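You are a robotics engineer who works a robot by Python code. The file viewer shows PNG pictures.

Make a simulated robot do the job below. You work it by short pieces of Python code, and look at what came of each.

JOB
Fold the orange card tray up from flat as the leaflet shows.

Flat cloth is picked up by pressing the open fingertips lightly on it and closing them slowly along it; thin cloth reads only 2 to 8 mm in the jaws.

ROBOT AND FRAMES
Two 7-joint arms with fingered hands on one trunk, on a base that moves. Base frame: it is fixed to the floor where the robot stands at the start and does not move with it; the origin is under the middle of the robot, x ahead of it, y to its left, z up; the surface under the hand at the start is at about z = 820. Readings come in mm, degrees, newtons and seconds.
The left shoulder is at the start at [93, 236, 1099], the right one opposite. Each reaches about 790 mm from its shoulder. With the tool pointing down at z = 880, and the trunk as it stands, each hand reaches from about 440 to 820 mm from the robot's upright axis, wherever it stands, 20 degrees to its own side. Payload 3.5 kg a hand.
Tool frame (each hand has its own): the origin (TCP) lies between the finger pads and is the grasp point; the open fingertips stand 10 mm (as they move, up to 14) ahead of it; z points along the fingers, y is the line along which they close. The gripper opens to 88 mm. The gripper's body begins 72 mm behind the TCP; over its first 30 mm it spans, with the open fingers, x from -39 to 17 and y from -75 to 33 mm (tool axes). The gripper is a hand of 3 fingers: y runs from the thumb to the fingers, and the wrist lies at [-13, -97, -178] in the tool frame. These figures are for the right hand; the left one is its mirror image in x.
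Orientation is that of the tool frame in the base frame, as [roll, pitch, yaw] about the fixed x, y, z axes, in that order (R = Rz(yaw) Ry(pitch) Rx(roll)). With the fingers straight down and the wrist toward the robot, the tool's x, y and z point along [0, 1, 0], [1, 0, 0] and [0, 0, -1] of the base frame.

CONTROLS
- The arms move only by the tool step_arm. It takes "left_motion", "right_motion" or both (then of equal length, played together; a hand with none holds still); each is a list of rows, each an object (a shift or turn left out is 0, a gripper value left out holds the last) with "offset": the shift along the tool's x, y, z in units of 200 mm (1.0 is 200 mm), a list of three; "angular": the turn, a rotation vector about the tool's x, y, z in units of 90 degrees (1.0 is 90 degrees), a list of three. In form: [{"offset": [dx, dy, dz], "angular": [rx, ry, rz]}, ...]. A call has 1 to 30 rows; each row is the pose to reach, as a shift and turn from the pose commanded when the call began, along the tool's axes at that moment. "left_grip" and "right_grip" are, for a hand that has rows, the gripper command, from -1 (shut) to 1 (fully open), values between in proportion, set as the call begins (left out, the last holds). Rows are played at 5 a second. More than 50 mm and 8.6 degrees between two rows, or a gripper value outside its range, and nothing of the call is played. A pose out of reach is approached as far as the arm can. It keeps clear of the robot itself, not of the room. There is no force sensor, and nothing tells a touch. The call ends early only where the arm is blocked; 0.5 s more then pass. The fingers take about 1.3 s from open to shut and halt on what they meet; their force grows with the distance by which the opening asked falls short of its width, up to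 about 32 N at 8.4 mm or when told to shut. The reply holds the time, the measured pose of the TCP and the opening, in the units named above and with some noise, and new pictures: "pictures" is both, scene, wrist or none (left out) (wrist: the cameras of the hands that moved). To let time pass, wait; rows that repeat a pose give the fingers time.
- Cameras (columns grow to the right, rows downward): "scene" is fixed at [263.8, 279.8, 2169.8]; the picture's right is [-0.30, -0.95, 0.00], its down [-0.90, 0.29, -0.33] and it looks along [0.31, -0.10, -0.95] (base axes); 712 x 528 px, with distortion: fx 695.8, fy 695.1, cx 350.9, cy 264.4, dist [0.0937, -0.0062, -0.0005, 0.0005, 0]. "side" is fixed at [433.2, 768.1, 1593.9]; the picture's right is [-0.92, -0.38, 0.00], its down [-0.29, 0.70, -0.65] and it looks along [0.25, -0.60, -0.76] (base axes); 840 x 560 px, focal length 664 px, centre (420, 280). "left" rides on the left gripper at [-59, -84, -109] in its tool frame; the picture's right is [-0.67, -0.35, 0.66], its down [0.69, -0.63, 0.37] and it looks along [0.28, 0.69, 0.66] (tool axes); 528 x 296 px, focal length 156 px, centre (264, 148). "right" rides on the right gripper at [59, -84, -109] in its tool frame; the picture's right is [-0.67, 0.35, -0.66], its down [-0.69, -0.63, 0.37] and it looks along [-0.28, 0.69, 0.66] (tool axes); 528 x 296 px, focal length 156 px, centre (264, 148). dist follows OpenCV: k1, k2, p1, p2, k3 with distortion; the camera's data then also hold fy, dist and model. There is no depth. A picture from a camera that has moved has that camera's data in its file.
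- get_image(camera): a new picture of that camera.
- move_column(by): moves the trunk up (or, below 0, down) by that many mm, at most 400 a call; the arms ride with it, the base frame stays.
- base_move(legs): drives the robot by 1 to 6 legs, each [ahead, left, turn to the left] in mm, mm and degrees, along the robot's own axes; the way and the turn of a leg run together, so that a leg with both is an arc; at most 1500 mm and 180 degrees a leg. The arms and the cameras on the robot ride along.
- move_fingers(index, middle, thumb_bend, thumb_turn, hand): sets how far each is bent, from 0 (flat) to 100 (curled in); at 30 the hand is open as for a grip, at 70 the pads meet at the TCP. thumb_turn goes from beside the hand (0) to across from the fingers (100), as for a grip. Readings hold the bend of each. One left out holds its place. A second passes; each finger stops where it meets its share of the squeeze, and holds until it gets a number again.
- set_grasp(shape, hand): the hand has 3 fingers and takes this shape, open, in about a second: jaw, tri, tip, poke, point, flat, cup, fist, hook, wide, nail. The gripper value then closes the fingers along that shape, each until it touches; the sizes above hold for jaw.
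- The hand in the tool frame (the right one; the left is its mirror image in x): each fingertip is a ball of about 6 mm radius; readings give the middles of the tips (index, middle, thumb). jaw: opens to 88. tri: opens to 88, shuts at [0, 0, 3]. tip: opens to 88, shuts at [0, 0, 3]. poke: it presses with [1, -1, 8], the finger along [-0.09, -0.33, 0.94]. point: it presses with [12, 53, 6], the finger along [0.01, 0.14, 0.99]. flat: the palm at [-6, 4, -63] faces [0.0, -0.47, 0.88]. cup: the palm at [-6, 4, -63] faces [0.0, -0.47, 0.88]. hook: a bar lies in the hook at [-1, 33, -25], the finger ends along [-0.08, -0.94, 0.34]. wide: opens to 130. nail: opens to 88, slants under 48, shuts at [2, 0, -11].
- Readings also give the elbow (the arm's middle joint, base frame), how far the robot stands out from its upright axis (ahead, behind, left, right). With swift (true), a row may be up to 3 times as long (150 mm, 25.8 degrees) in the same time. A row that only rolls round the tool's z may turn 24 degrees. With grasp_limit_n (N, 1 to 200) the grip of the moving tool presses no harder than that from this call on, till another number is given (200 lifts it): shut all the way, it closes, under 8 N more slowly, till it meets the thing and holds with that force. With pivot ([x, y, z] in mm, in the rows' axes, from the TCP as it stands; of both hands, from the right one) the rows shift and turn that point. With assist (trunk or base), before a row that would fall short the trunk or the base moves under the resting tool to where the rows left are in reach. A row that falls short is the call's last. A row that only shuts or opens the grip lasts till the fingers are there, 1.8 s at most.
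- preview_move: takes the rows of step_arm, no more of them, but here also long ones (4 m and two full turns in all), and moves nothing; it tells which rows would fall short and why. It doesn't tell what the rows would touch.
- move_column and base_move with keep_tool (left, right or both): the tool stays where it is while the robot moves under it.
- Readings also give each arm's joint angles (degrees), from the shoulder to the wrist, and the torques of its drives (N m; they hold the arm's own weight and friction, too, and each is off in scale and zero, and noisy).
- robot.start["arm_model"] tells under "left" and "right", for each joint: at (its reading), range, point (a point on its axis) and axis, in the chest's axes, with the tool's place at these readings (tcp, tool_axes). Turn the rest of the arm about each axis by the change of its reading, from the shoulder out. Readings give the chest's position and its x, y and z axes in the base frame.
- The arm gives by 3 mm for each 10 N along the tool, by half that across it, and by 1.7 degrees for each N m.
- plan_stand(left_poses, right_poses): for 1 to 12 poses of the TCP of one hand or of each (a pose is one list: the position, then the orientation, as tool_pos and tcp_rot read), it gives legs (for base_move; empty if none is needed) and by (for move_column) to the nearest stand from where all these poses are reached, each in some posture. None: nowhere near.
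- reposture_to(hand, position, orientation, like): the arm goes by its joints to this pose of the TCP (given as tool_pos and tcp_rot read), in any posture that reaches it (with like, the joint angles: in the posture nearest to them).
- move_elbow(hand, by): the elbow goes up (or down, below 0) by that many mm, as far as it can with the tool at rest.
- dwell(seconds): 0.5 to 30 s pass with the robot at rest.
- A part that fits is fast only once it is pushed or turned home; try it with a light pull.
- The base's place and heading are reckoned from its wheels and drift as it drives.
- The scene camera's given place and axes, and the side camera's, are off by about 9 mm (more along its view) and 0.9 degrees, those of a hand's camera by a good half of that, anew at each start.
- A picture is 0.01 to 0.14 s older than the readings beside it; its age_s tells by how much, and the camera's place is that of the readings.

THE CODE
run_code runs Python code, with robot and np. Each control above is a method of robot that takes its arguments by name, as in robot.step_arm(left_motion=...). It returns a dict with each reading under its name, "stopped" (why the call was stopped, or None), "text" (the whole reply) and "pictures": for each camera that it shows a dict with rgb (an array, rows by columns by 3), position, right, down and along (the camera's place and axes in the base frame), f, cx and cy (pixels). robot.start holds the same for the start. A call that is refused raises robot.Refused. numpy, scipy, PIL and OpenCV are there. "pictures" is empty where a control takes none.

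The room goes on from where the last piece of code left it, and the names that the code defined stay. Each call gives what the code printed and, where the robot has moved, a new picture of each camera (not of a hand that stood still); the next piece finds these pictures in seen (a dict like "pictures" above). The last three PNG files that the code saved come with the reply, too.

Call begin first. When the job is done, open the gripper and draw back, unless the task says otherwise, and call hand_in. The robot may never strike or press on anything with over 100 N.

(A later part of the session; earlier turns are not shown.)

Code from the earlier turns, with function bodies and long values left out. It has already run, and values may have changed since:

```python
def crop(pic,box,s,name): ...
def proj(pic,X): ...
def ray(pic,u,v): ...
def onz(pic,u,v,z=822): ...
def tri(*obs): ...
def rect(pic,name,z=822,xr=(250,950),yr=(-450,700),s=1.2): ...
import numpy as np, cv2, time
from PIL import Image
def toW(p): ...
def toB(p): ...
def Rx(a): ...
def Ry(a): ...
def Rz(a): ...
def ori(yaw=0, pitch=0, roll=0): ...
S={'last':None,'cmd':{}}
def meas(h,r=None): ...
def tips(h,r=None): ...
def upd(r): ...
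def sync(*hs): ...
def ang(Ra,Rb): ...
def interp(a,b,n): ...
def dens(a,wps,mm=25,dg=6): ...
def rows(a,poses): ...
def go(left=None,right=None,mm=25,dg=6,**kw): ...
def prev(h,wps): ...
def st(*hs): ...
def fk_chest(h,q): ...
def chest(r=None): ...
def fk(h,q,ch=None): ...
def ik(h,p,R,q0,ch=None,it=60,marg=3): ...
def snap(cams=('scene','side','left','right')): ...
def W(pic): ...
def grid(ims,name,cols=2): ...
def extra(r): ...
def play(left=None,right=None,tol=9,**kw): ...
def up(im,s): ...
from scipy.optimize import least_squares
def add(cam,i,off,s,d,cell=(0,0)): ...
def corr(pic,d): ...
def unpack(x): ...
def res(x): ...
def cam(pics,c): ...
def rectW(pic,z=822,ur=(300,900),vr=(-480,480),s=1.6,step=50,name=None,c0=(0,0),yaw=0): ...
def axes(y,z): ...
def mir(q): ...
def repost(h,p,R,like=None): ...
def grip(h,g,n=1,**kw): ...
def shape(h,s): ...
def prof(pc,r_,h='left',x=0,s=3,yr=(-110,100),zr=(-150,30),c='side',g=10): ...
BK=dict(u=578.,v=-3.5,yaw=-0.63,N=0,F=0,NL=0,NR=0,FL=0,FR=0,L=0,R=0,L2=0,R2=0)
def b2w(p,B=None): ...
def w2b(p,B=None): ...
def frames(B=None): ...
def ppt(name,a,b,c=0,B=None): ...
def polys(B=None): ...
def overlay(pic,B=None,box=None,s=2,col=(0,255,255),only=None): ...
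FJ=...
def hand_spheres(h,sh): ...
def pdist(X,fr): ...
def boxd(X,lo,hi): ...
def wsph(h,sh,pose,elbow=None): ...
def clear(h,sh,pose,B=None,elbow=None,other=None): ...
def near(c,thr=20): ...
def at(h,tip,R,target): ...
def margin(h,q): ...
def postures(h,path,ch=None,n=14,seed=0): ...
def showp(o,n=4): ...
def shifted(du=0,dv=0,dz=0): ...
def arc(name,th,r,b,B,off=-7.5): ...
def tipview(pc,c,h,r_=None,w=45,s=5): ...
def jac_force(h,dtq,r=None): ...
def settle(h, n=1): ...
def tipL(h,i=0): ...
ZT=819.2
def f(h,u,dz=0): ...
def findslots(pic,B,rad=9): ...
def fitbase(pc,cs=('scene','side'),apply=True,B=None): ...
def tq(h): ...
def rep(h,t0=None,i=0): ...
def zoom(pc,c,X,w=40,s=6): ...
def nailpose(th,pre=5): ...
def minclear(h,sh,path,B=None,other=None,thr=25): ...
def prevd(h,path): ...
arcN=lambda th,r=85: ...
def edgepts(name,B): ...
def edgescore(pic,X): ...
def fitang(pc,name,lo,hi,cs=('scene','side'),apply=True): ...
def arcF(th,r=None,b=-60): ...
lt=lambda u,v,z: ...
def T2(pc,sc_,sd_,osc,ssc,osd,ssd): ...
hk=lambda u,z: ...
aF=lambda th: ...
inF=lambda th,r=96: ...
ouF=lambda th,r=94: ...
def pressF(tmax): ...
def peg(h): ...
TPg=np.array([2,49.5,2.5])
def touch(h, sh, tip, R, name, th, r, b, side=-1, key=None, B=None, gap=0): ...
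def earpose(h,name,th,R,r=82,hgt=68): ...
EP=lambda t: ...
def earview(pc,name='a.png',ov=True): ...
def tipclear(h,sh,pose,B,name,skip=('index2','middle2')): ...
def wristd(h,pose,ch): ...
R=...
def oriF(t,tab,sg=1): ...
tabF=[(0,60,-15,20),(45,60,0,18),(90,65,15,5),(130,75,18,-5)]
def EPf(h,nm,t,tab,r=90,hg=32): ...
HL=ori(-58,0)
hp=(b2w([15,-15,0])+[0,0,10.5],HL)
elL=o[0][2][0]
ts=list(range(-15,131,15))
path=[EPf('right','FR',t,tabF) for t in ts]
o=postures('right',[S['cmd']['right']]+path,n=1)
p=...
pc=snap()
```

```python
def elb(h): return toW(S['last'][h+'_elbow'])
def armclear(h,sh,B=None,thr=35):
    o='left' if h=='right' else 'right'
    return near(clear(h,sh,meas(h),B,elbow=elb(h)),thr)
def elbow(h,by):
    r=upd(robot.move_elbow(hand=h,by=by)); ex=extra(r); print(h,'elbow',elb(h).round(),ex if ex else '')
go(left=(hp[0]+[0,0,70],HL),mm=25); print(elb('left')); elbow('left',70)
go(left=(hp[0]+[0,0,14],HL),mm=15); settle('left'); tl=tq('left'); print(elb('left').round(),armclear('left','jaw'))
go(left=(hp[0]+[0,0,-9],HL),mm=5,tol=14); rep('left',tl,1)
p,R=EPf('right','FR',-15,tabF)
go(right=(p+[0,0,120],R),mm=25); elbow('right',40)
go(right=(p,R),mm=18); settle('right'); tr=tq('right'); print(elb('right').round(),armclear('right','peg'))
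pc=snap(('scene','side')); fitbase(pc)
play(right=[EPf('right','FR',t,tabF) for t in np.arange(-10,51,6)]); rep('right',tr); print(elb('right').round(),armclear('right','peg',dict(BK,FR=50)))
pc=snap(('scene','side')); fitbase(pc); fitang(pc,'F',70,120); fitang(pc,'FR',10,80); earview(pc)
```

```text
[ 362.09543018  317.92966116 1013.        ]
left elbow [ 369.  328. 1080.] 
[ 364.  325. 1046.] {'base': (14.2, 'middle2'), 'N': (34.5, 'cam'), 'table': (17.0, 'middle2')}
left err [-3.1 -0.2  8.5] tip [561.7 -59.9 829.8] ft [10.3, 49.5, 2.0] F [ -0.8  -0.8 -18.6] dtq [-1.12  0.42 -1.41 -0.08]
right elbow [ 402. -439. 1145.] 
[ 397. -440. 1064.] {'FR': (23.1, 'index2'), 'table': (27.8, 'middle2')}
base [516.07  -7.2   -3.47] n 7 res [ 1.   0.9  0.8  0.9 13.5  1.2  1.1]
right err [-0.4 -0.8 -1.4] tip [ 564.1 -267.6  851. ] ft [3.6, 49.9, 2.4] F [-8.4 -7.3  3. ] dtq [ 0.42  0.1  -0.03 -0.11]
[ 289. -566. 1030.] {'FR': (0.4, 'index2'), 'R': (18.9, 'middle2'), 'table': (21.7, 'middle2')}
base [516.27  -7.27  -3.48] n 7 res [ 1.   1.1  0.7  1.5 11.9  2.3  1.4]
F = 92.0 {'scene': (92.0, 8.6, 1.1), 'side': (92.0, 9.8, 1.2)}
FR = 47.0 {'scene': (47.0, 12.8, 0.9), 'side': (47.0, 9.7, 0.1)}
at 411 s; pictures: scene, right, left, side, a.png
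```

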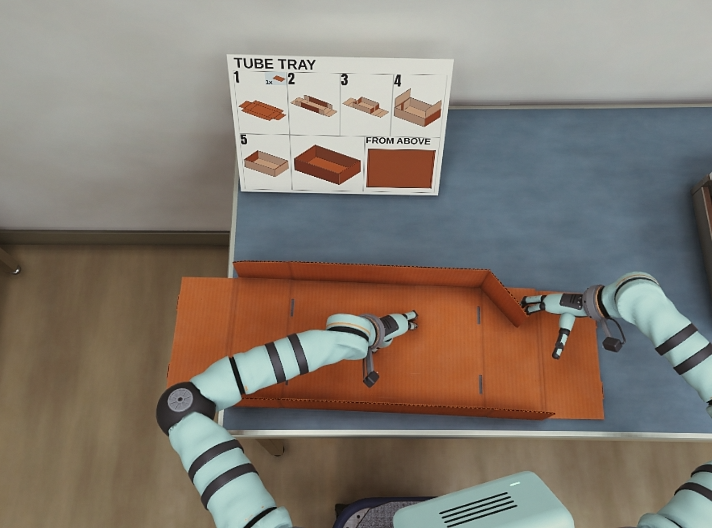

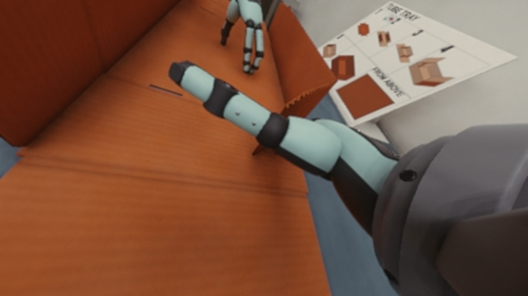

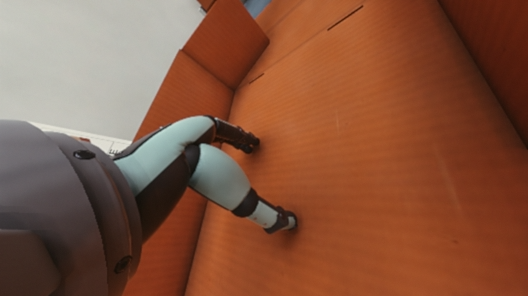

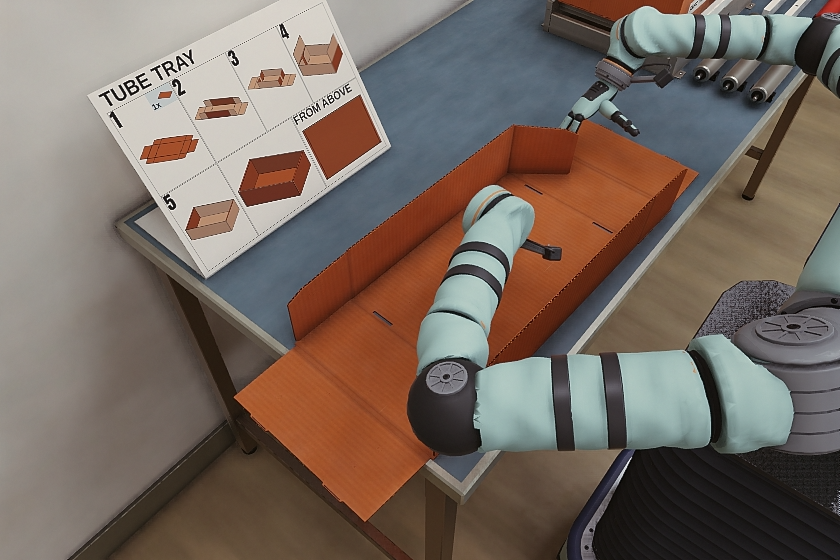

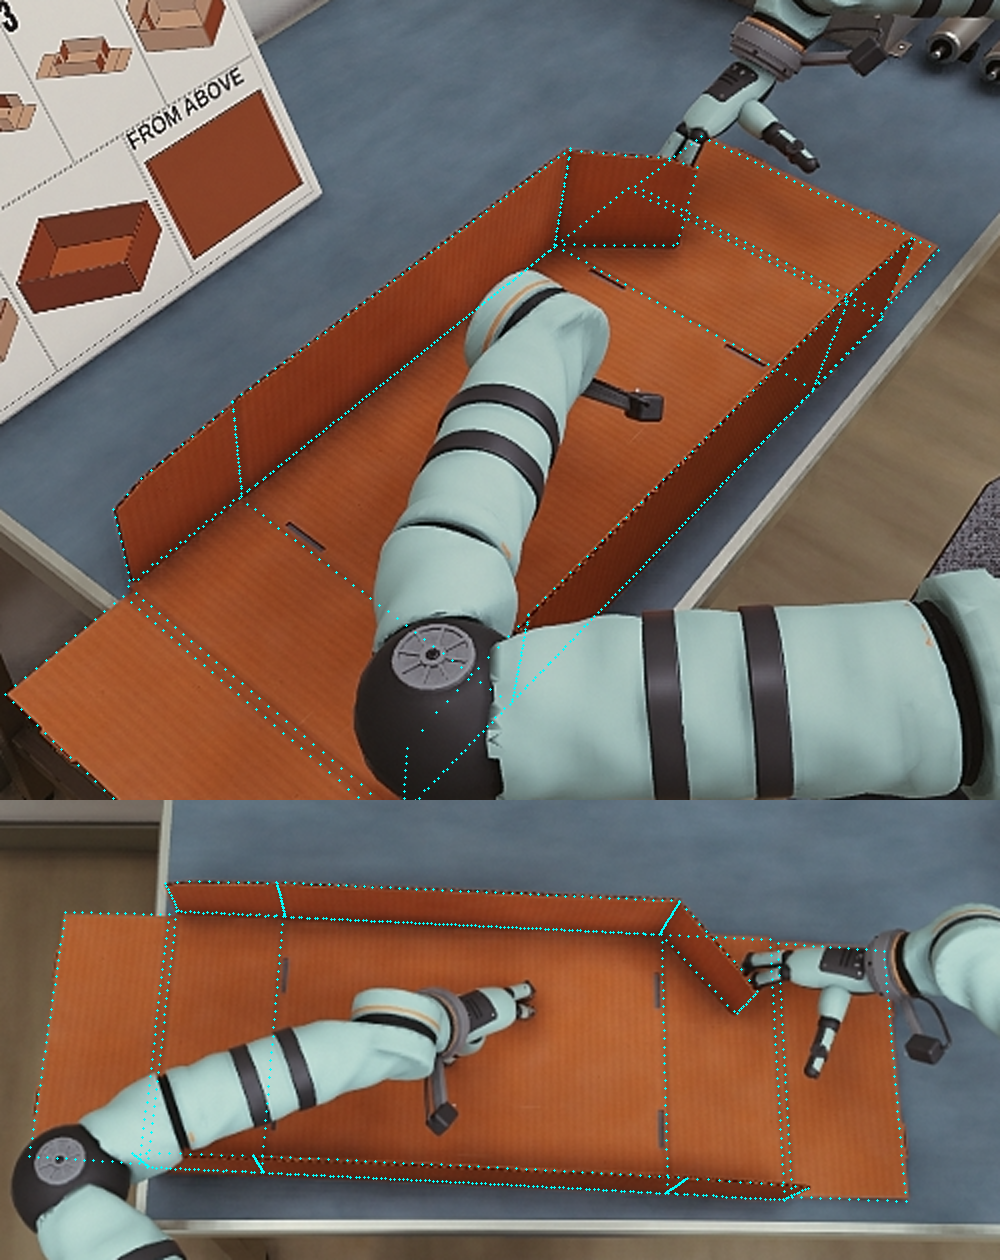

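```python
BK['F']=91
def earpress(h,nm,tab,t0,tmax,tback=70,r=90,hg=32):
    E=lambda t: EPf(h,nm,t,tab,r,hg); keep=BK[nm[0]]
    if not play(**{h:[E(t) for t in list(np.arange(t0+6,tmax-3,6))+[tmax-2,tmax]]}): return
    pc=snap(('scene','side')); fitang(pc,nm[0],70,120); fitang(pc,nm,90,145); BK[nm[0]]=keep
    play(**{h:[E(t) for t in list(np.arange(tmax-6,tback,-7))+[tback]]}); robot.dwell(seconds=1)
    pc=snap(('scene','side')); fitbase(pc); fitang(pc,nm[0],70,120); fitang(pc,nm,55,125); print(elb(h).round())
    return pc
pc=earpress('right','FR',tabF,50,116,65); earview(pc)
```

```text
F = 90.5 {'scene': (90.5, 7.2, 1.0), 'side': (90.5, 9.0, 1.1)}
FR = 115.0 {'scene': (114.5, 8.6, 1.4), 'side': (115.0, 7.7, 1.2)}
base [516.44  -7.55  -3.43] n 7 res [ 1.2  1.6  0.6  1.2 13.2  2.5  1.5]
F = 90.0 {'scene': (90.0, 7.1, 1.1), 'side': (90.0, 9.5, 1.2)}
FR = 81.5 {'scene': (81.0, 9.5, 1.1), 'side': (82.0, 6.2, 1.1)}
[ 273. -574. 1024.]
at 423 s; pictures: scene, right, side, a.png
```

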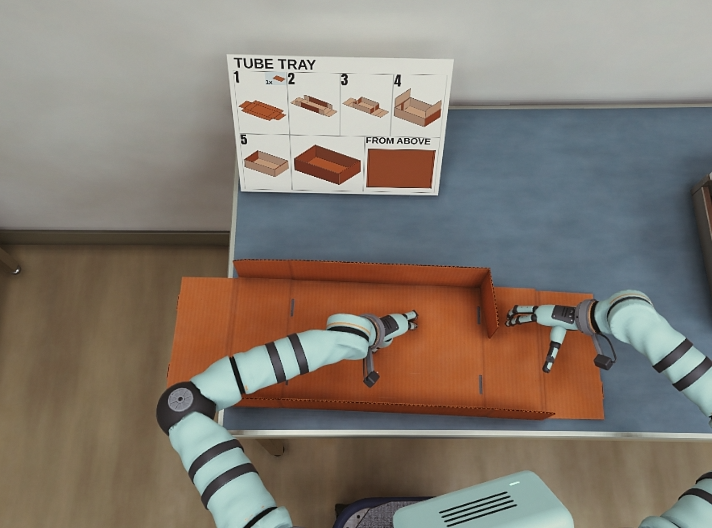

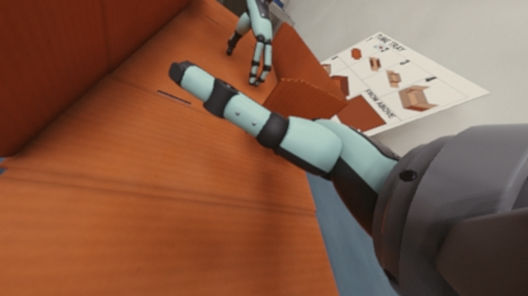

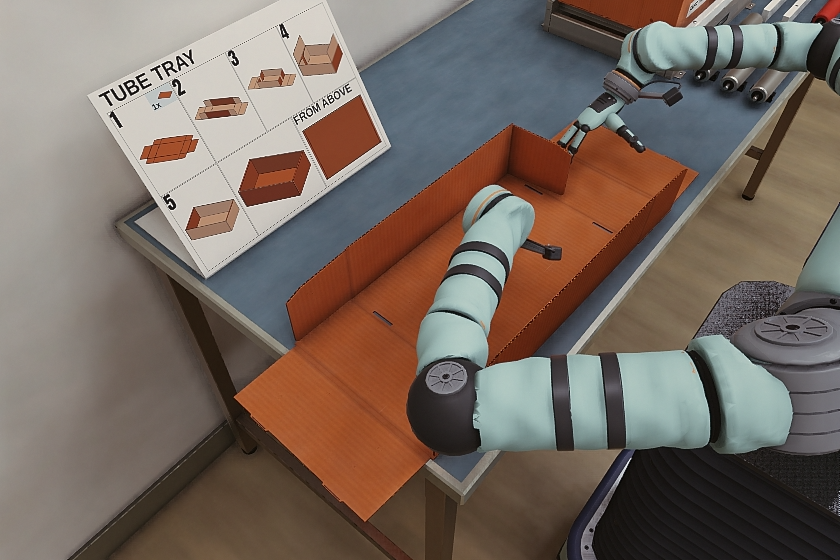

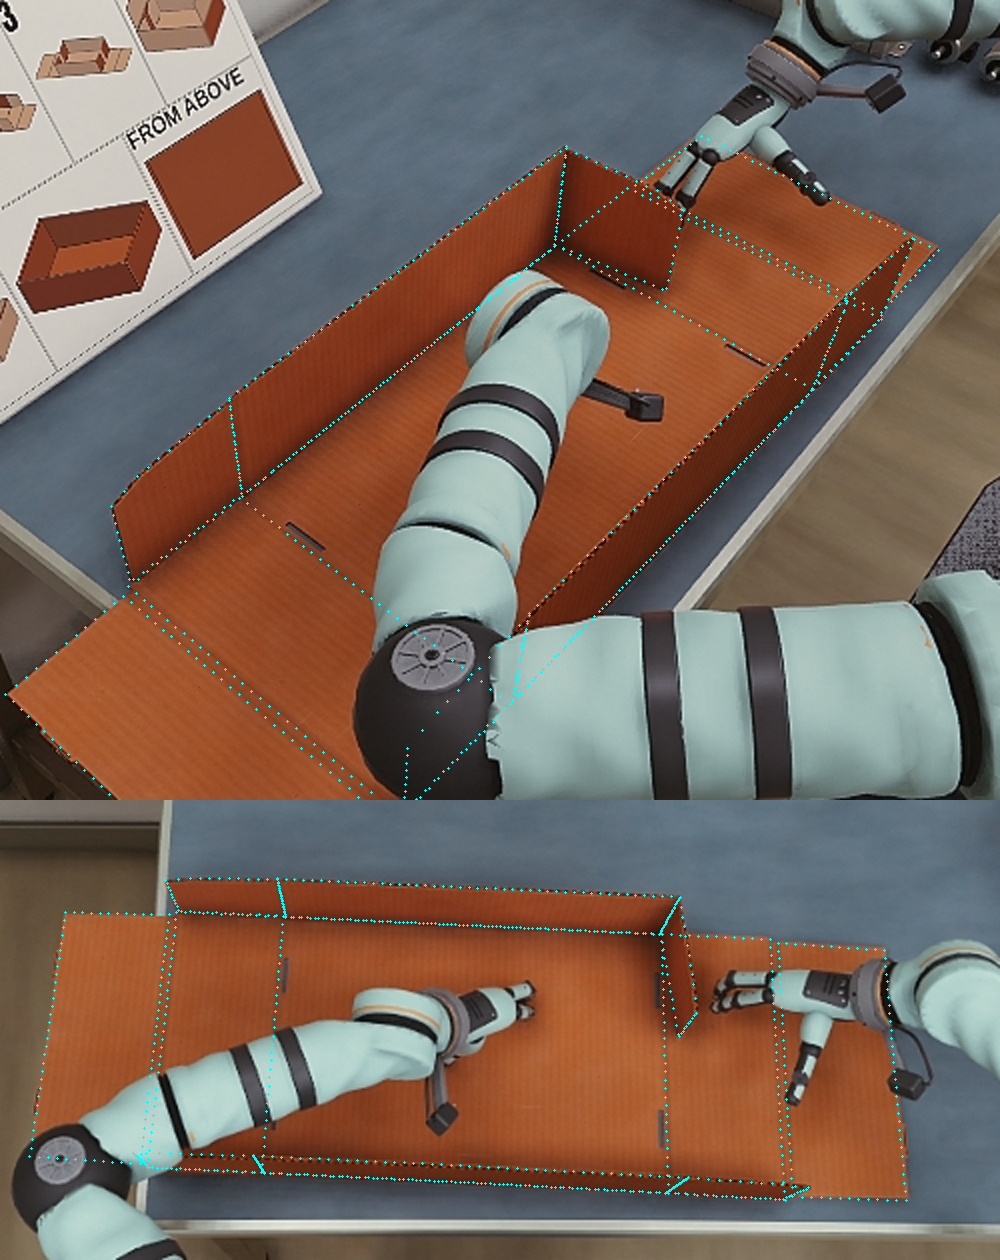

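```python
pc=earpress('right','FR',tabF,65,127,72)
```

```text
F = 89.5 {'scene': (89.5, 7.5, 1.2), 'side': (89.5, 9.7, 1.1)}
FR = 125.0 {'scene': (124.5, 10.7, 1.5), 'side': (125.5, 7.5, 0.2)}
base [516.    -7.35  -3.54] n 6 res [ 0.9  0.7  0.8 13.2  3.4  1.3]
F = 89.0 {'scene': (89.0, 6.6, 1.2), 'side': (89.0, 9.1, 1.2)}
FR = 93.5 {'scene': (93.0, 11.8, 0.8), 'side': (93.5, 9.5, 0.3)}
[ 268. -580. 1017.]
at 435 s; pictures: scene, right, side
```

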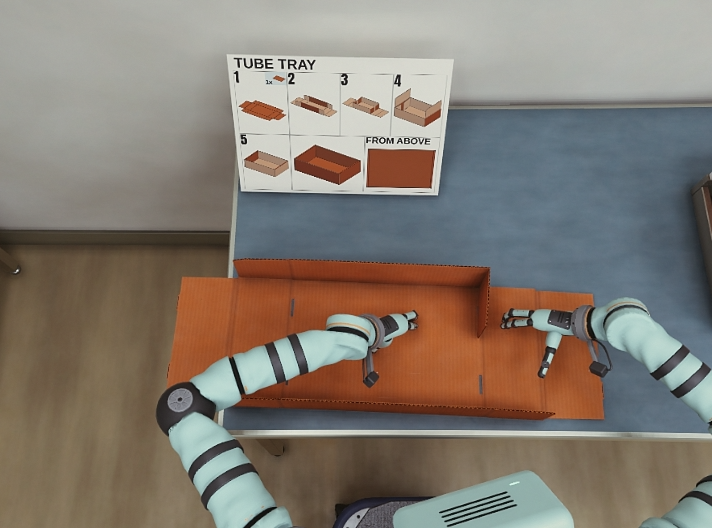

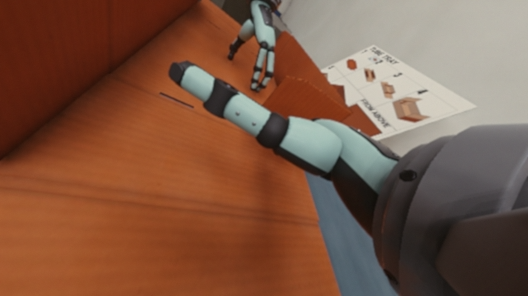

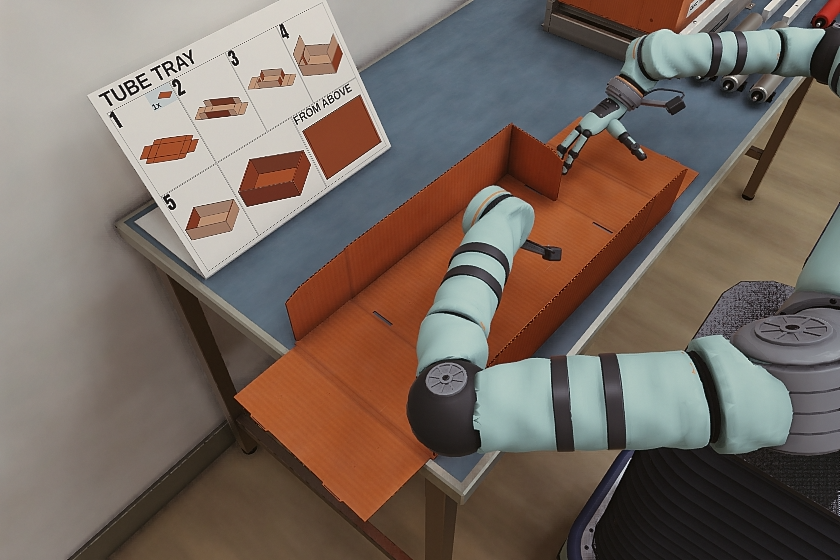

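```python
def liftboth(dl=(0,20,150),dr=(0,-20,150)):
    L=S['cmd']['left'];R_=S['cmd']['right']
    go(left=(L[0]+[0,0,22],L[1]),right=(R_[0]+[0,0,22],R_[1]),mm=11,tol=14)
    go(left=(L[0]+dl,L[1]),right=(R_[0]+dr,R_[1]),mm=25)
liftboth((20,20,170),(20,-20,170))
r=upd(robot.base_move(legs=[[-130,90,0]])); settle('left'); settle('right'); print(chest()[0])
pc=snap(); fitbase(pc)
tabN=[(0,50,20,0),(60,60,18,0),(130,75,20,12)]
hp=(b2w([15,-15,0])+[0,0,10.5],HL)
o=postures('left',[hp],n=1); showp(o); elL=o[0][2][0]; print(near(clear('left','jaw',hp,elbow=elL),30))
ts=list(range(-15,131,15)); path=[EPf('right','NR',t,tabN) for t in ts]
o=postures('right',[S['cmd']['right']]+path,n=1); showp(o)
for t,p,e in zip(ts,path,o[0][2][1:]): print(t,p[0].round(),near(clear('right','peg',p,dict(BK,NR=t),elbow=e,other=wsph('left','jaw',hp,elL)),25),tipclear('right','peg',p,dict(BK,NR=t),'NR'))
print(prevd('right',[(path[0][0]+[0,0,140],path[0][1])]+path))
grid([overlay(cam(pc,'left')),overlay(cam(pc,'right'))],'b.png',1)
```

```text
[ -63.44321901    0.13402234 1091.3       ]
base [515.44  -7.9   -3.52] n 4 res [0.4 0.6 0.5 0.5]
  k 0 marg 52 q0 [85, 29, -66, 64, 97, -59, 7] q1 [85, 29, -66, 64, 97, -59, 7] elb [289, 270, 1029] [289, 270, 1029]
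{'base': (0.1, 'middle2'), 'N': (25.5, 'cam'), 'table': (2.9, 'middle2')}
  k 0 marg 13 q0 [70, 78, -39, 100, 142, -77, -2] q1 [58, 66, -51, 85, 149, -62, -45] elb [156, -492, 1100] [170, -471, 1017]
-15 [ 297. -306.  837.] {'NR': (0.0, 'middle1')} (0.0, 'NR', 'middle1')
0 [ 320. -314.  838.] {'NR': (-0.0, 'middle1')} (-0.0, 'NR', 'middle1')
15 [ 347. -318.  839.] {'NR': (-0.0, 'middle1'), 'R': (24.5, 'middle2')} (-0.0, 'NR', 'middle1')
30 [ 373. -314.  840.] {'NR': (-0.0, 'middle1')} (-0.0, 'NR', 'middle1')
45 [ 397. -304.  841.] {'NR': (0.0, 'middle1')} (0.0, 'NR', 'middle1')
60 [ 418. -288.  842.] {'NR': (-0.0, 'middle1')} (-0.0, 'NR', 'middle1')
75 [ 432. -268.  842.] {'NR': (-0.0, 'index2')} (1.2, 'NR', 'middle1')
90 [ 440. -248.  842.] {'NR': (0.0, 'index2')} (4.9, 'NR', 'middle1')
105 [ 443. -226.  841.] {'NR': (0.0, 'index2')} (5.7, 'NR', 'index1')
120 [ 441. -205.  841.] {'NR': (0.0, 'index2')} (5.3, 'NR', 'index1')
every row is in reach
at 445 s; pictures: scene, right, left, side, b.png
```

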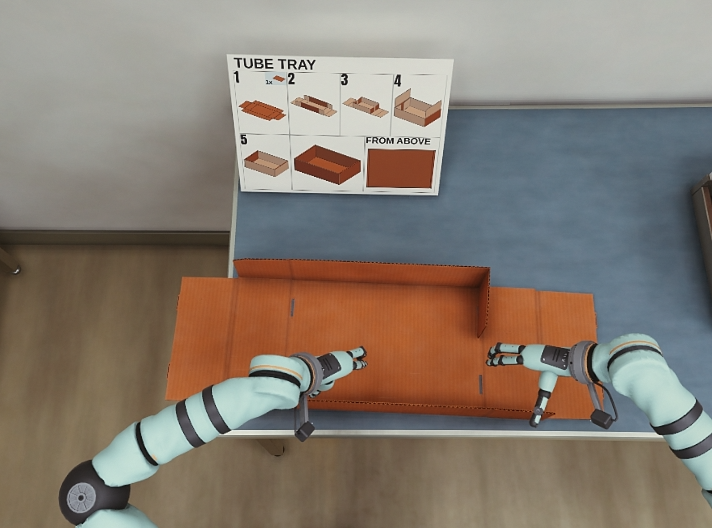

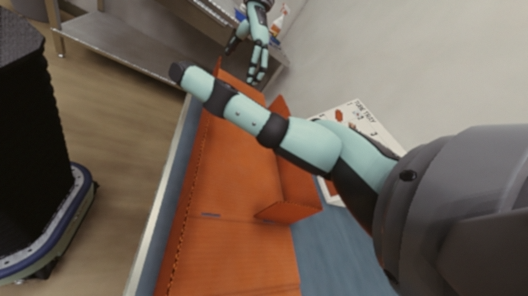

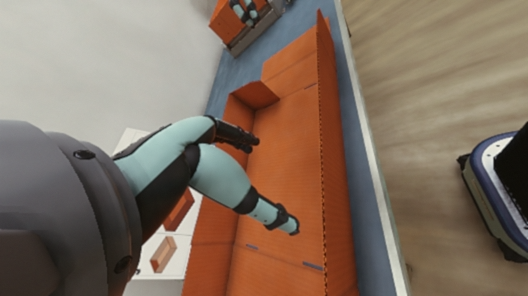

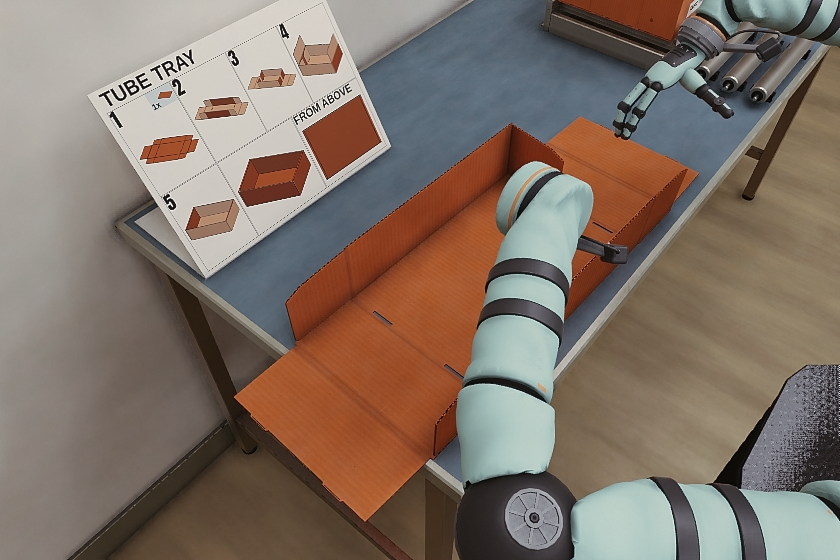

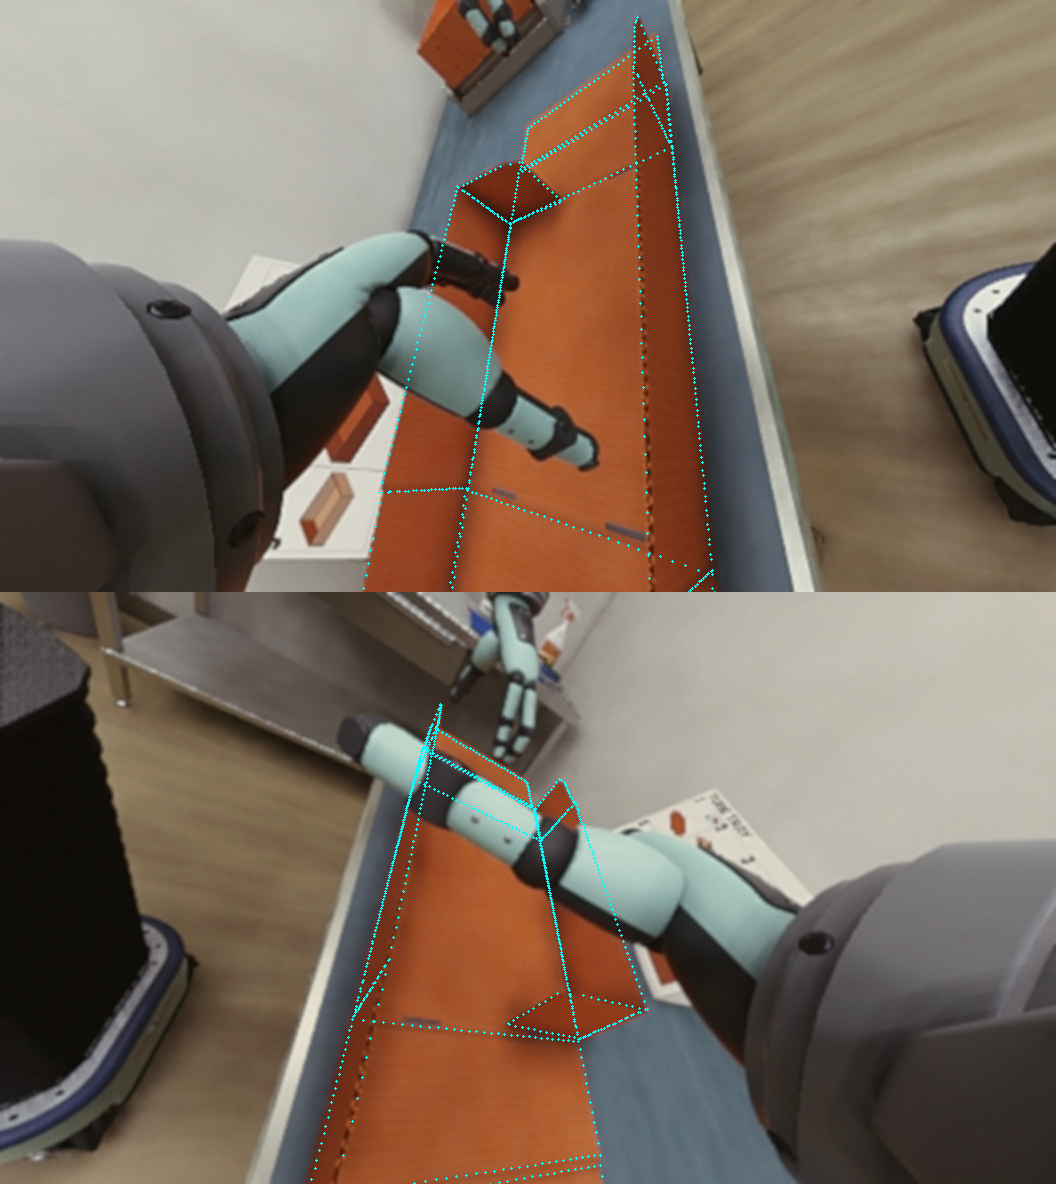

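```python
def hold(h,pose,press=9):
    p,R=pose
    go(**{h:[(p+[0,0,130],R),(p+[0,0,14],R)]},mm=25); settle(h); t=tq(h); print(h,'elbow',elb(h).round(),armclear(h,'jaw',thr=30))
    go(**{h:(p+[0,0,-press],R)},mm=5,tol=15); rep(h,t,1); return t
tl=hold('left',hp)
p,R=EPf('right','NR',-15,tabN,90,27)
go(right=[(p+[0,0,150],R),(p,R)],mm=22); settle('right'); print(elb('right').round(),armclear('right','peg'))
pc=snap(('scene','side')); fitbase(pc)
play(right=[EPf('right','NR',t,tabN,90,27) for t in np.arange(-10,51,6)])
pc=snap(('scene','side')); fitbase(pc); fitang(pc,'N',70,120,apply=False); fitang(pc,'NR',10,80)
if abs(BK['NR']-50)<12: pc=earpress('right','NR',tabN,50,117,65,90,27)
earview(pc)
```

```text
left elbow [ 291.  278. 1038.] {'base': (14.1, 'middle2'), 'table': (16.9, 'middle2')}
left err [ 1.7 -1.2  8.1] tip [565.4 -63.1 829.4] ft [8.7, 50.4, 1.9] F [ -1.   -0.2 -14.8] dtq [-1.06 -0.28 -1.42 -0.09]
[ -67. -494.  926.] {'NR': (25.0, 'middle1'), 'table': (22.7, 'middle2')}
base [515.36  -7.89  -3.28] n 6 res [0.3 1.1 1.  1.6 3.7 0.1]
base [515.04  -7.98  -3.33] n 6 res [0.2 1.4 1.7 1.5 4.  0.1]
N = 89.0 {'scene': (89.0, 10.9, 1.1), 'side': (89.0, 12.5, 1.4)}
NR = 51.5 {'scene': (51.0, 12.8, 1.4), 'side': (52.0, 14.2, 2.0)}
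N = 88.0 {'scene': (87.5, 11.3, 1.2), 'side': (88.0, 12.7, 1.2)}
NR = 115.5 {'scene': (115.5, 12.4, 1.6), 'side': (115.5, 10.2, 1.6)}
base [515.41  -8.07  -3.24] n 6 res [0.3 1.3 1.3 1.5 3.1 0.1]
N = 87.5 {'scene': (87.0, 12.0, 1.1), 'side': (87.5, 13.0, 1.2)}
NR = 83.5 {'scene': (84.0, 11.4, 1.3), 'side': (82.5, 14.2, 1.2)}
[  87. -479.  932.]
at 474 s; pictures: scene, right, left, side, a.png
```

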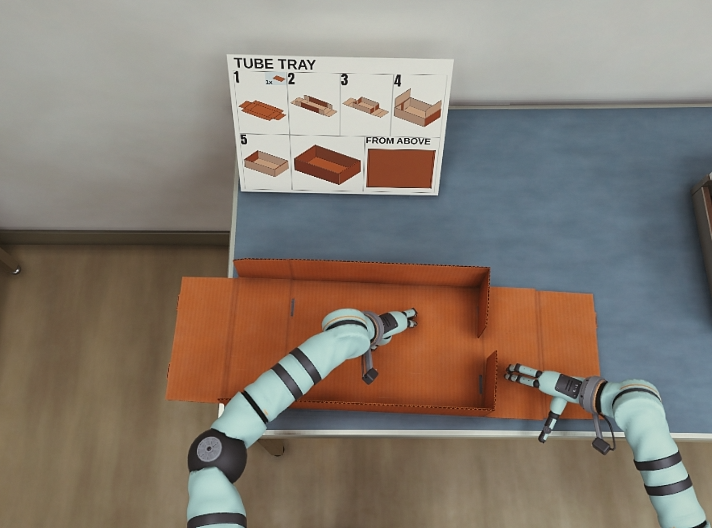

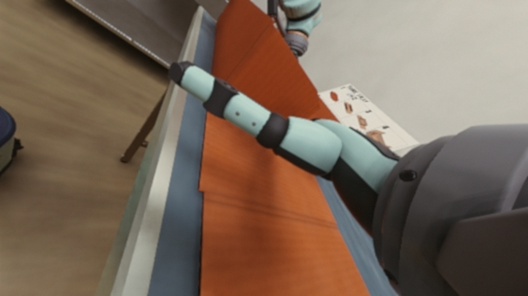

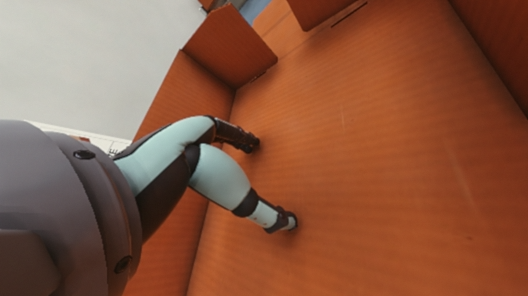

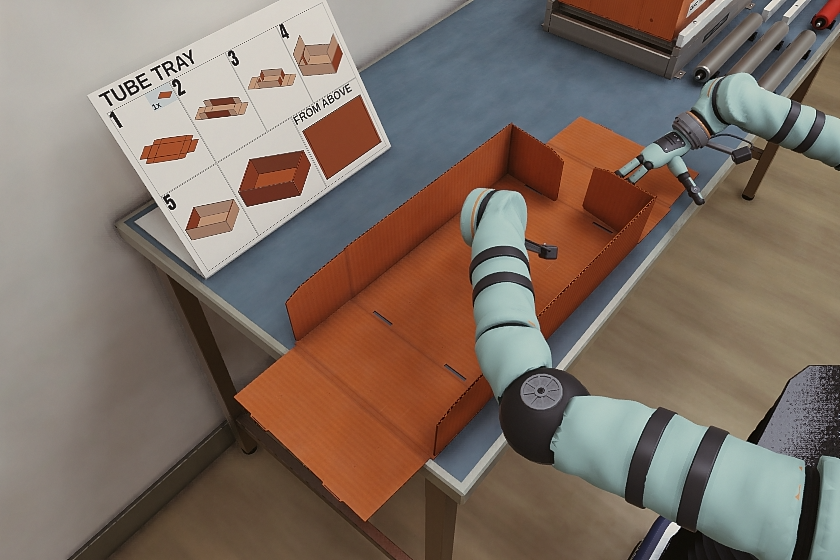

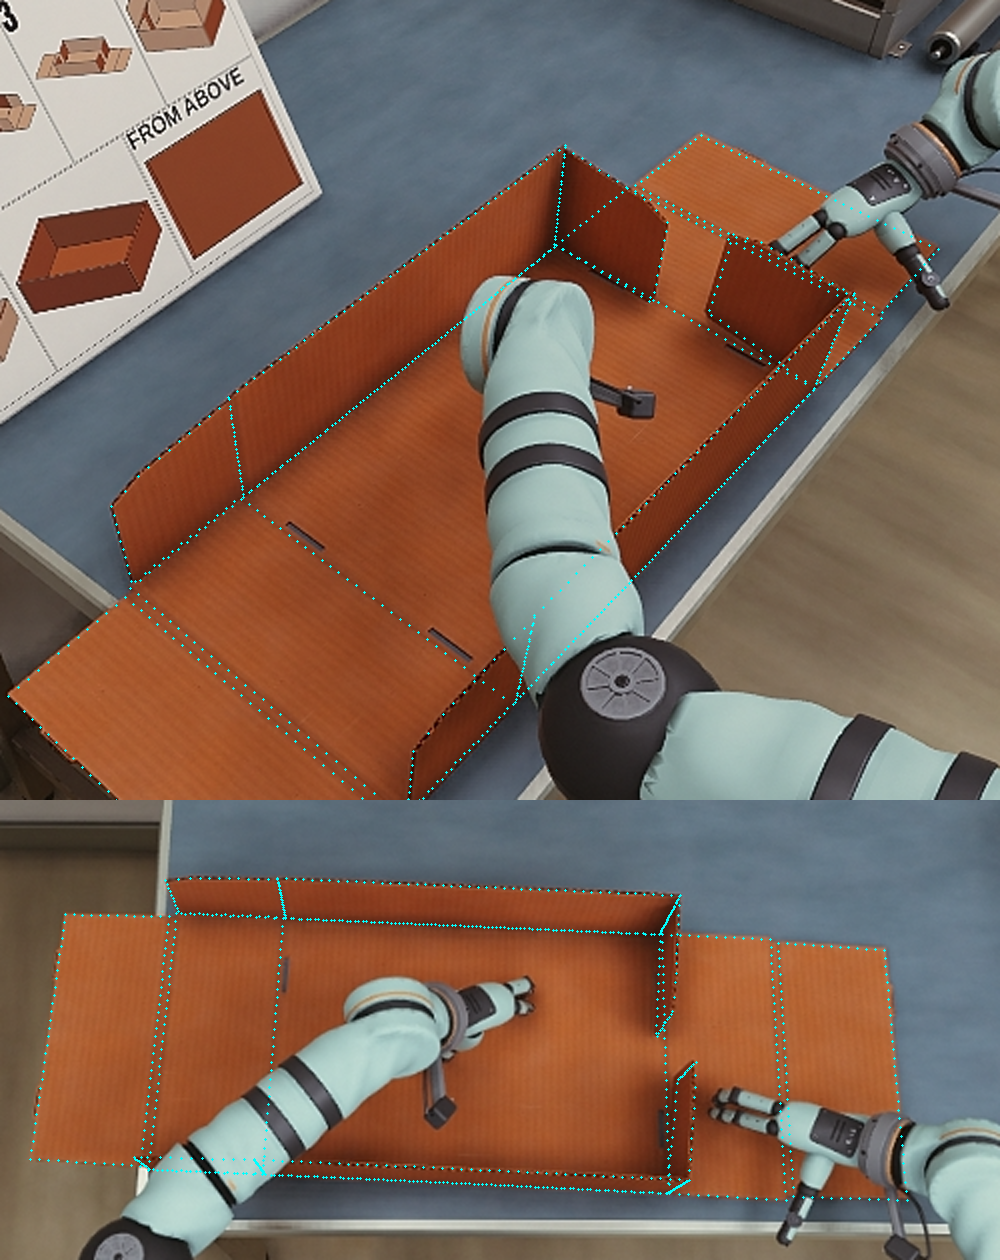

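```python
pc=earpress('right','NR',tabN,65,124,72,90,27)
```

```text
N = 86.5 {'scene': (86.0, 12.0, 1.3), 'side': (86.5, 12.7, 1.3)}
NR = 122.0 {'scene': (122.5, 10.2, 1.2), 'side': (121.5, 10.4, 2.6)}
base [514.45  -7.91  -3.52] n 6 res [4.2 1.5 0.5 1.2 5.2 0.1]
N = 87.0 {'scene': (86.5, 10.8, 1.0), 'side': (87.0, 11.9, 1.1)}
NR = 91.0 {'scene': (91.5, 11.5, 1.2), 'side': (90.5, 13.2, 1.3)}
[  98. -473.  935.]
at 486 s; pictures: scene, right, side
```

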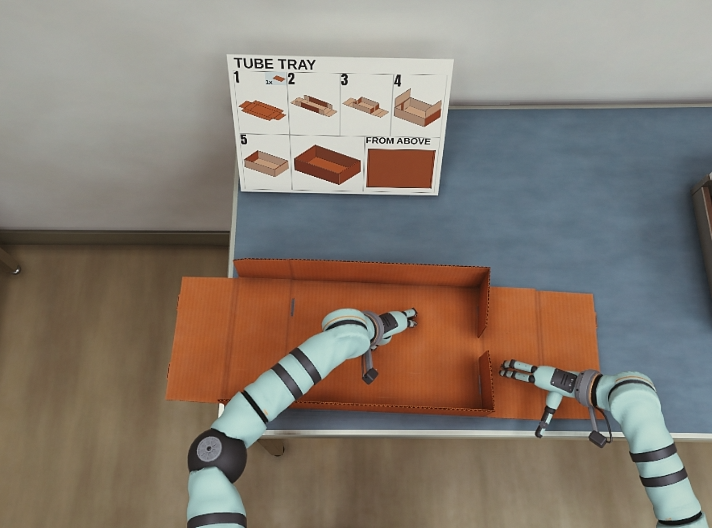

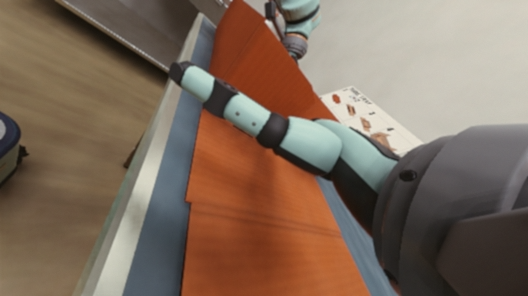

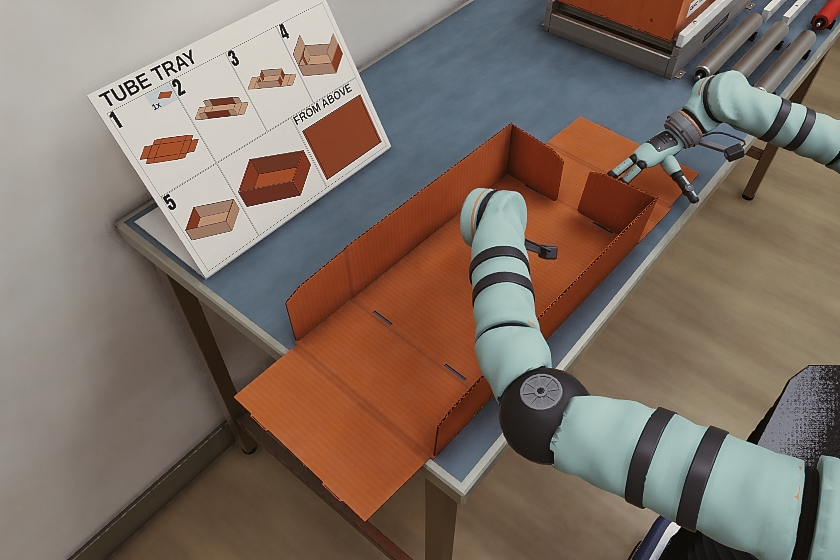

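```python
liftboth((0,60,170),(20,-10,170))
go(left=(np.array([420,330,1000]),ori(-50,15)),right=(np.array([500,-120,1000]),ori(55,0)),mm=28)
shape('right','jaw'); peg('left'); settle('right')
pc=snap(); fitbase(pc); fitang(pc,'N',70,120); fitang(pc,'F',70,120); fitang(pc,'NR',70,120); fitang(pc,'FR',70,120)
HR=ori(54,0); hq=(b2w([15,15,0])+[0,0,10.5],HR)
o=postures('right',[hq],n=1); showp(o); elR=o[0][2][0]; print(near(clear('right','jaw',hq,elbow=elR),30))
tabNL=[(0,56,20,0),(60,66,18,0),(130,80,20,12)]
ts=list(range(-15,131,15)); path=[EPf('left','NL',t,tabNL,90,27) for t in ts]
o=postures('left',[S['cmd']['left']]+path,n=1); showp(o)
for t,p,e in zip(ts,path,o[0][2][1:]): print(t,p[0].round(),near(clear('left','peg',p,dict(BK,NL=t),elbow=e,other=wsph('right','jaw',hq,elR)),20))
print(prevd('left',[(path[0][0]+[0,0,140],path[0][1])]+path))
```

```text
[[-5.9, 48.6, 1.3], [8.5, 49.8, 4.2], [-88.0, -30.2, -55.9]]
base [514.43  -8.11  -3.44] n 7 res [5.4 1.1 1.8 0.1 0.9 4.1 0.6]
N = 87.0 {'scene': (86.5, 12.1, 1.3), 'side': (87.0, 15.4, 1.5)}
F = 88.5 {'scene': (88.5, 6.9, 1.2), 'side': (88.5, 9.2, 1.2)}
NR = 91.5 {'scene': (91.5, 7.3, 1.3), 'side': (91.0, 9.3, 1.4)}
FR = 94.0 {'scene': (94.0, 4.4, 0.5), 'side': (93.0, 3.4, 0.8)}
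  k 0 marg 49 q0 [76, 26, -49, 67, 85, -71, 13] q1 [76, 26, -49, 67, 85, -71, 13] elb [274, -275, 986] [274, -275, 986]
{'base': (0.1, 'middle2'), 'N': (18.2, 'arm'), 'NR': (20.2, 'arm'), 'table': (2.9, 'middle2')}
  k 0 marg 9 q0 [50, 100, -34, 103, 146, -53, -27] q1 [62, 60, -53, 75, 153, -71, -47] elb [63, 526, 1144] [198, 446, 1011]
-15 [332. 313. 831.] {'NL': (0.0, 'middle0')}
0 [356. 319. 832.] {'NL': (-0.0, 'middle1')}
15 [383. 320. 834.] {'NL': (-0.0, 'middle1'), 'L': (19.8, 'middle2')}
30 [409. 313. 836.] {'NL': (-0.0, 'middle1')}
45 [432. 300. 837.] {'NL': (-0.0, 'middle1')}
60 [450. 281. 838.] {'NL': (-0.0, 'middle1')}
75 [462. 260. 839.] {'NL': (0.0, 'index2')}
90 [467. 239. 839.] {'NL': (0.0, 'index2')}
105 [467. 217. 839.] {'NL': (0.0, 'index2')}
120 [462. 196. 838.] {'NL': (0.0, 'index2')}
every row is in reach
at 502 s; pictures: scene, right, left, side
```

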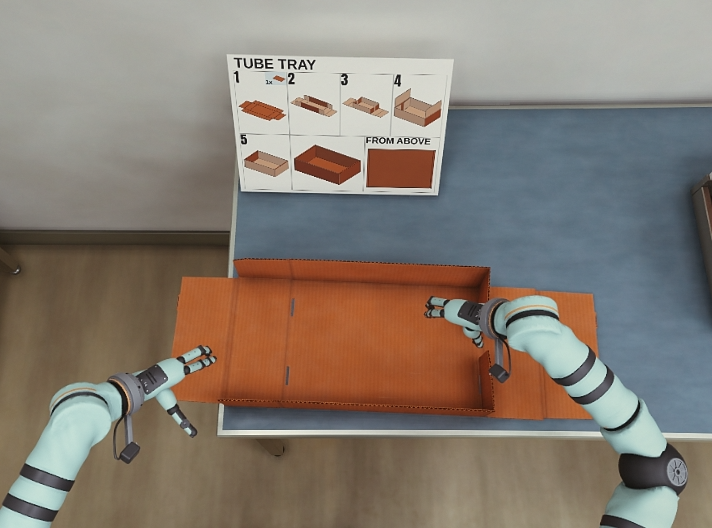

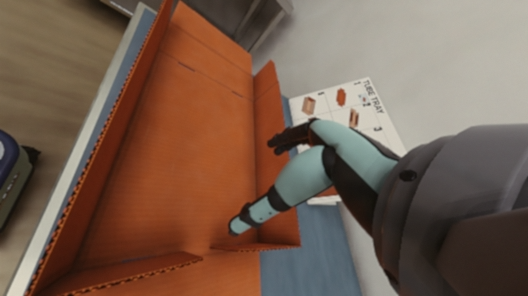

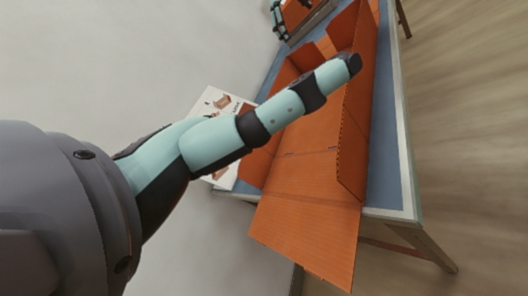

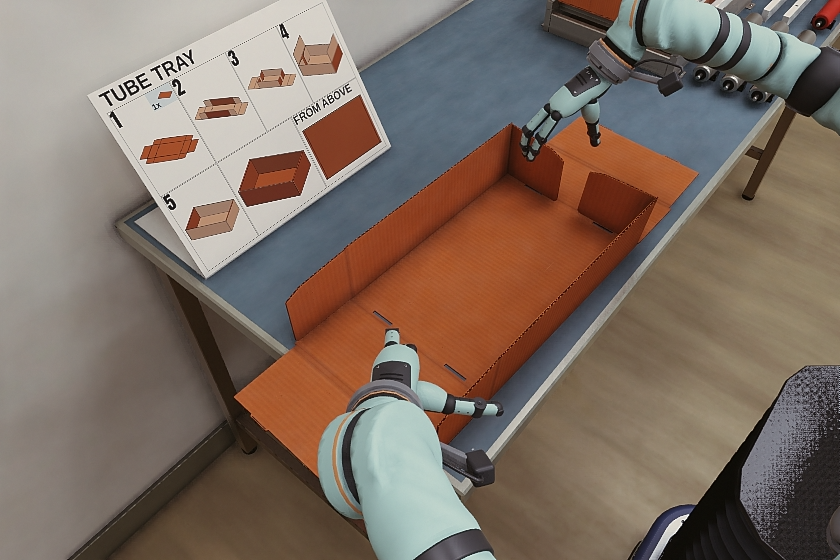

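```python
def fitbase(pc,cs=('scene','side'),apply=True,B=None):
    B=dict(B or BK)
    with np.errstate(all='ignore'): O=[o for c in cs for o in findslots(cam(pc,c),B)]
    while True:
        if len(O)<2 or len({o[0] for o in O})<2: print('too few slots'); return
        g=lambda x: np.concatenate([b2w([a,b,0],dict(B,u=x[0],v=x[1],yaw=x[2]))[:2]-w for (a,b),w in O])
        s=least_squares(g,[B['u'],B['v'],B['yaw']],loss='soft_l1'); e=np.abs(g(s.x)).reshape(-1,2).max(1)
        if e.max()<2.2 or len(O)<=4: break
        O.pop(int(e.argmax()))
    print('base',s.x.round(2),'n',len(O),'res',e.round(1))
    if apply: BK.update(u=s.x[0],v=s.x[1],yaw=s.x[2])
fitbase(pc)
go(right=(hq[0]+[0,0,150],HR),mm=25); elbow('right',70)
tr=hold('right',hq)
p,R=EPf('left','NL',-15,tabNL,90,27)
go(left=[(p+[0,0,150],R),(p,R)],mm=22); settle('left'); print(elb('left').round(),armclear('left','peg'))
pc=snap(('scene','side')); fitbase(pc)
play(left=[EPf('left','NL',t,tabNL,90,27) for t in np.arange(-10,51,6)])
pc=snap(('scene','side')); fitbase(pc); fitang(pc,'N',70,120,apply=False); fitang(pc,'NL',10,80)
if abs(BK['NL']-50)<12: pc=earpress('left','NL',tabNL,50,119,65,90,27)
earview(pc)
```

```text
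base [515.46  -8.31  -3.14] n 6 res [0.8 1.7 2.1 1.  2.1 0.5]
right elbow [ 288. -293. 1140.] 
right elbow [ 288. -290. 1066.] {'base': (13.7, 'middle2'), 'table': (16.5, 'middle2')}
right err [-0.8  1.6  7.7] tip [566.4  43.1 828.3] ft [-9.0, 50.4, 2.7] F [  3.7   5.8 -17.8] dtq [-0.44  0.09 -1.24 -0.1 ]
[-21. 503. 935.] {'NL': (20.5, 'middle1'), 'L': (32.9, 'middle2'), 'table': (20.5, 'middle2')}
base [514.46  -8.41  -3.42] n 5 res [0.8 1.7 0.5 0.8 0.6]
base [515.08  -8.22  -3.41] n 4 res [1.5 1.3 1.  0.2]
N = 88.5 {'scene': (88.5, 11.7, 1.2), 'side': (89.0, 15.3, 1.3)}
NL = 50.5 {'scene': (50.5, 10.3, 1.2), 'side': (50.5, 11.9, 1.1)}
N = 88.0 {'scene': (88.0, 12.0, 1.4), 'side': (88.0, 15.4, 1.6)}
NL = 118.5 {'scene': (118.0, 12.1, 1.8), 'side': (118.5, 19.4, 2.4)}
base [514.93  -8.17  -3.45] n 4 res [1.7 1.2 0.5 0.3]
N = 87.5 {'scene': (87.5, 11.9, 1.4), 'side': (87.5, 14.6, 1.3)}
NL = 85.5 {'scene': (85.5, 13.3, 1.7), 'side': (85.5, 16.2, 1.7)}
[126. 461. 940.]
at 532 s; pictures: scene, right, left, side, a.png
```

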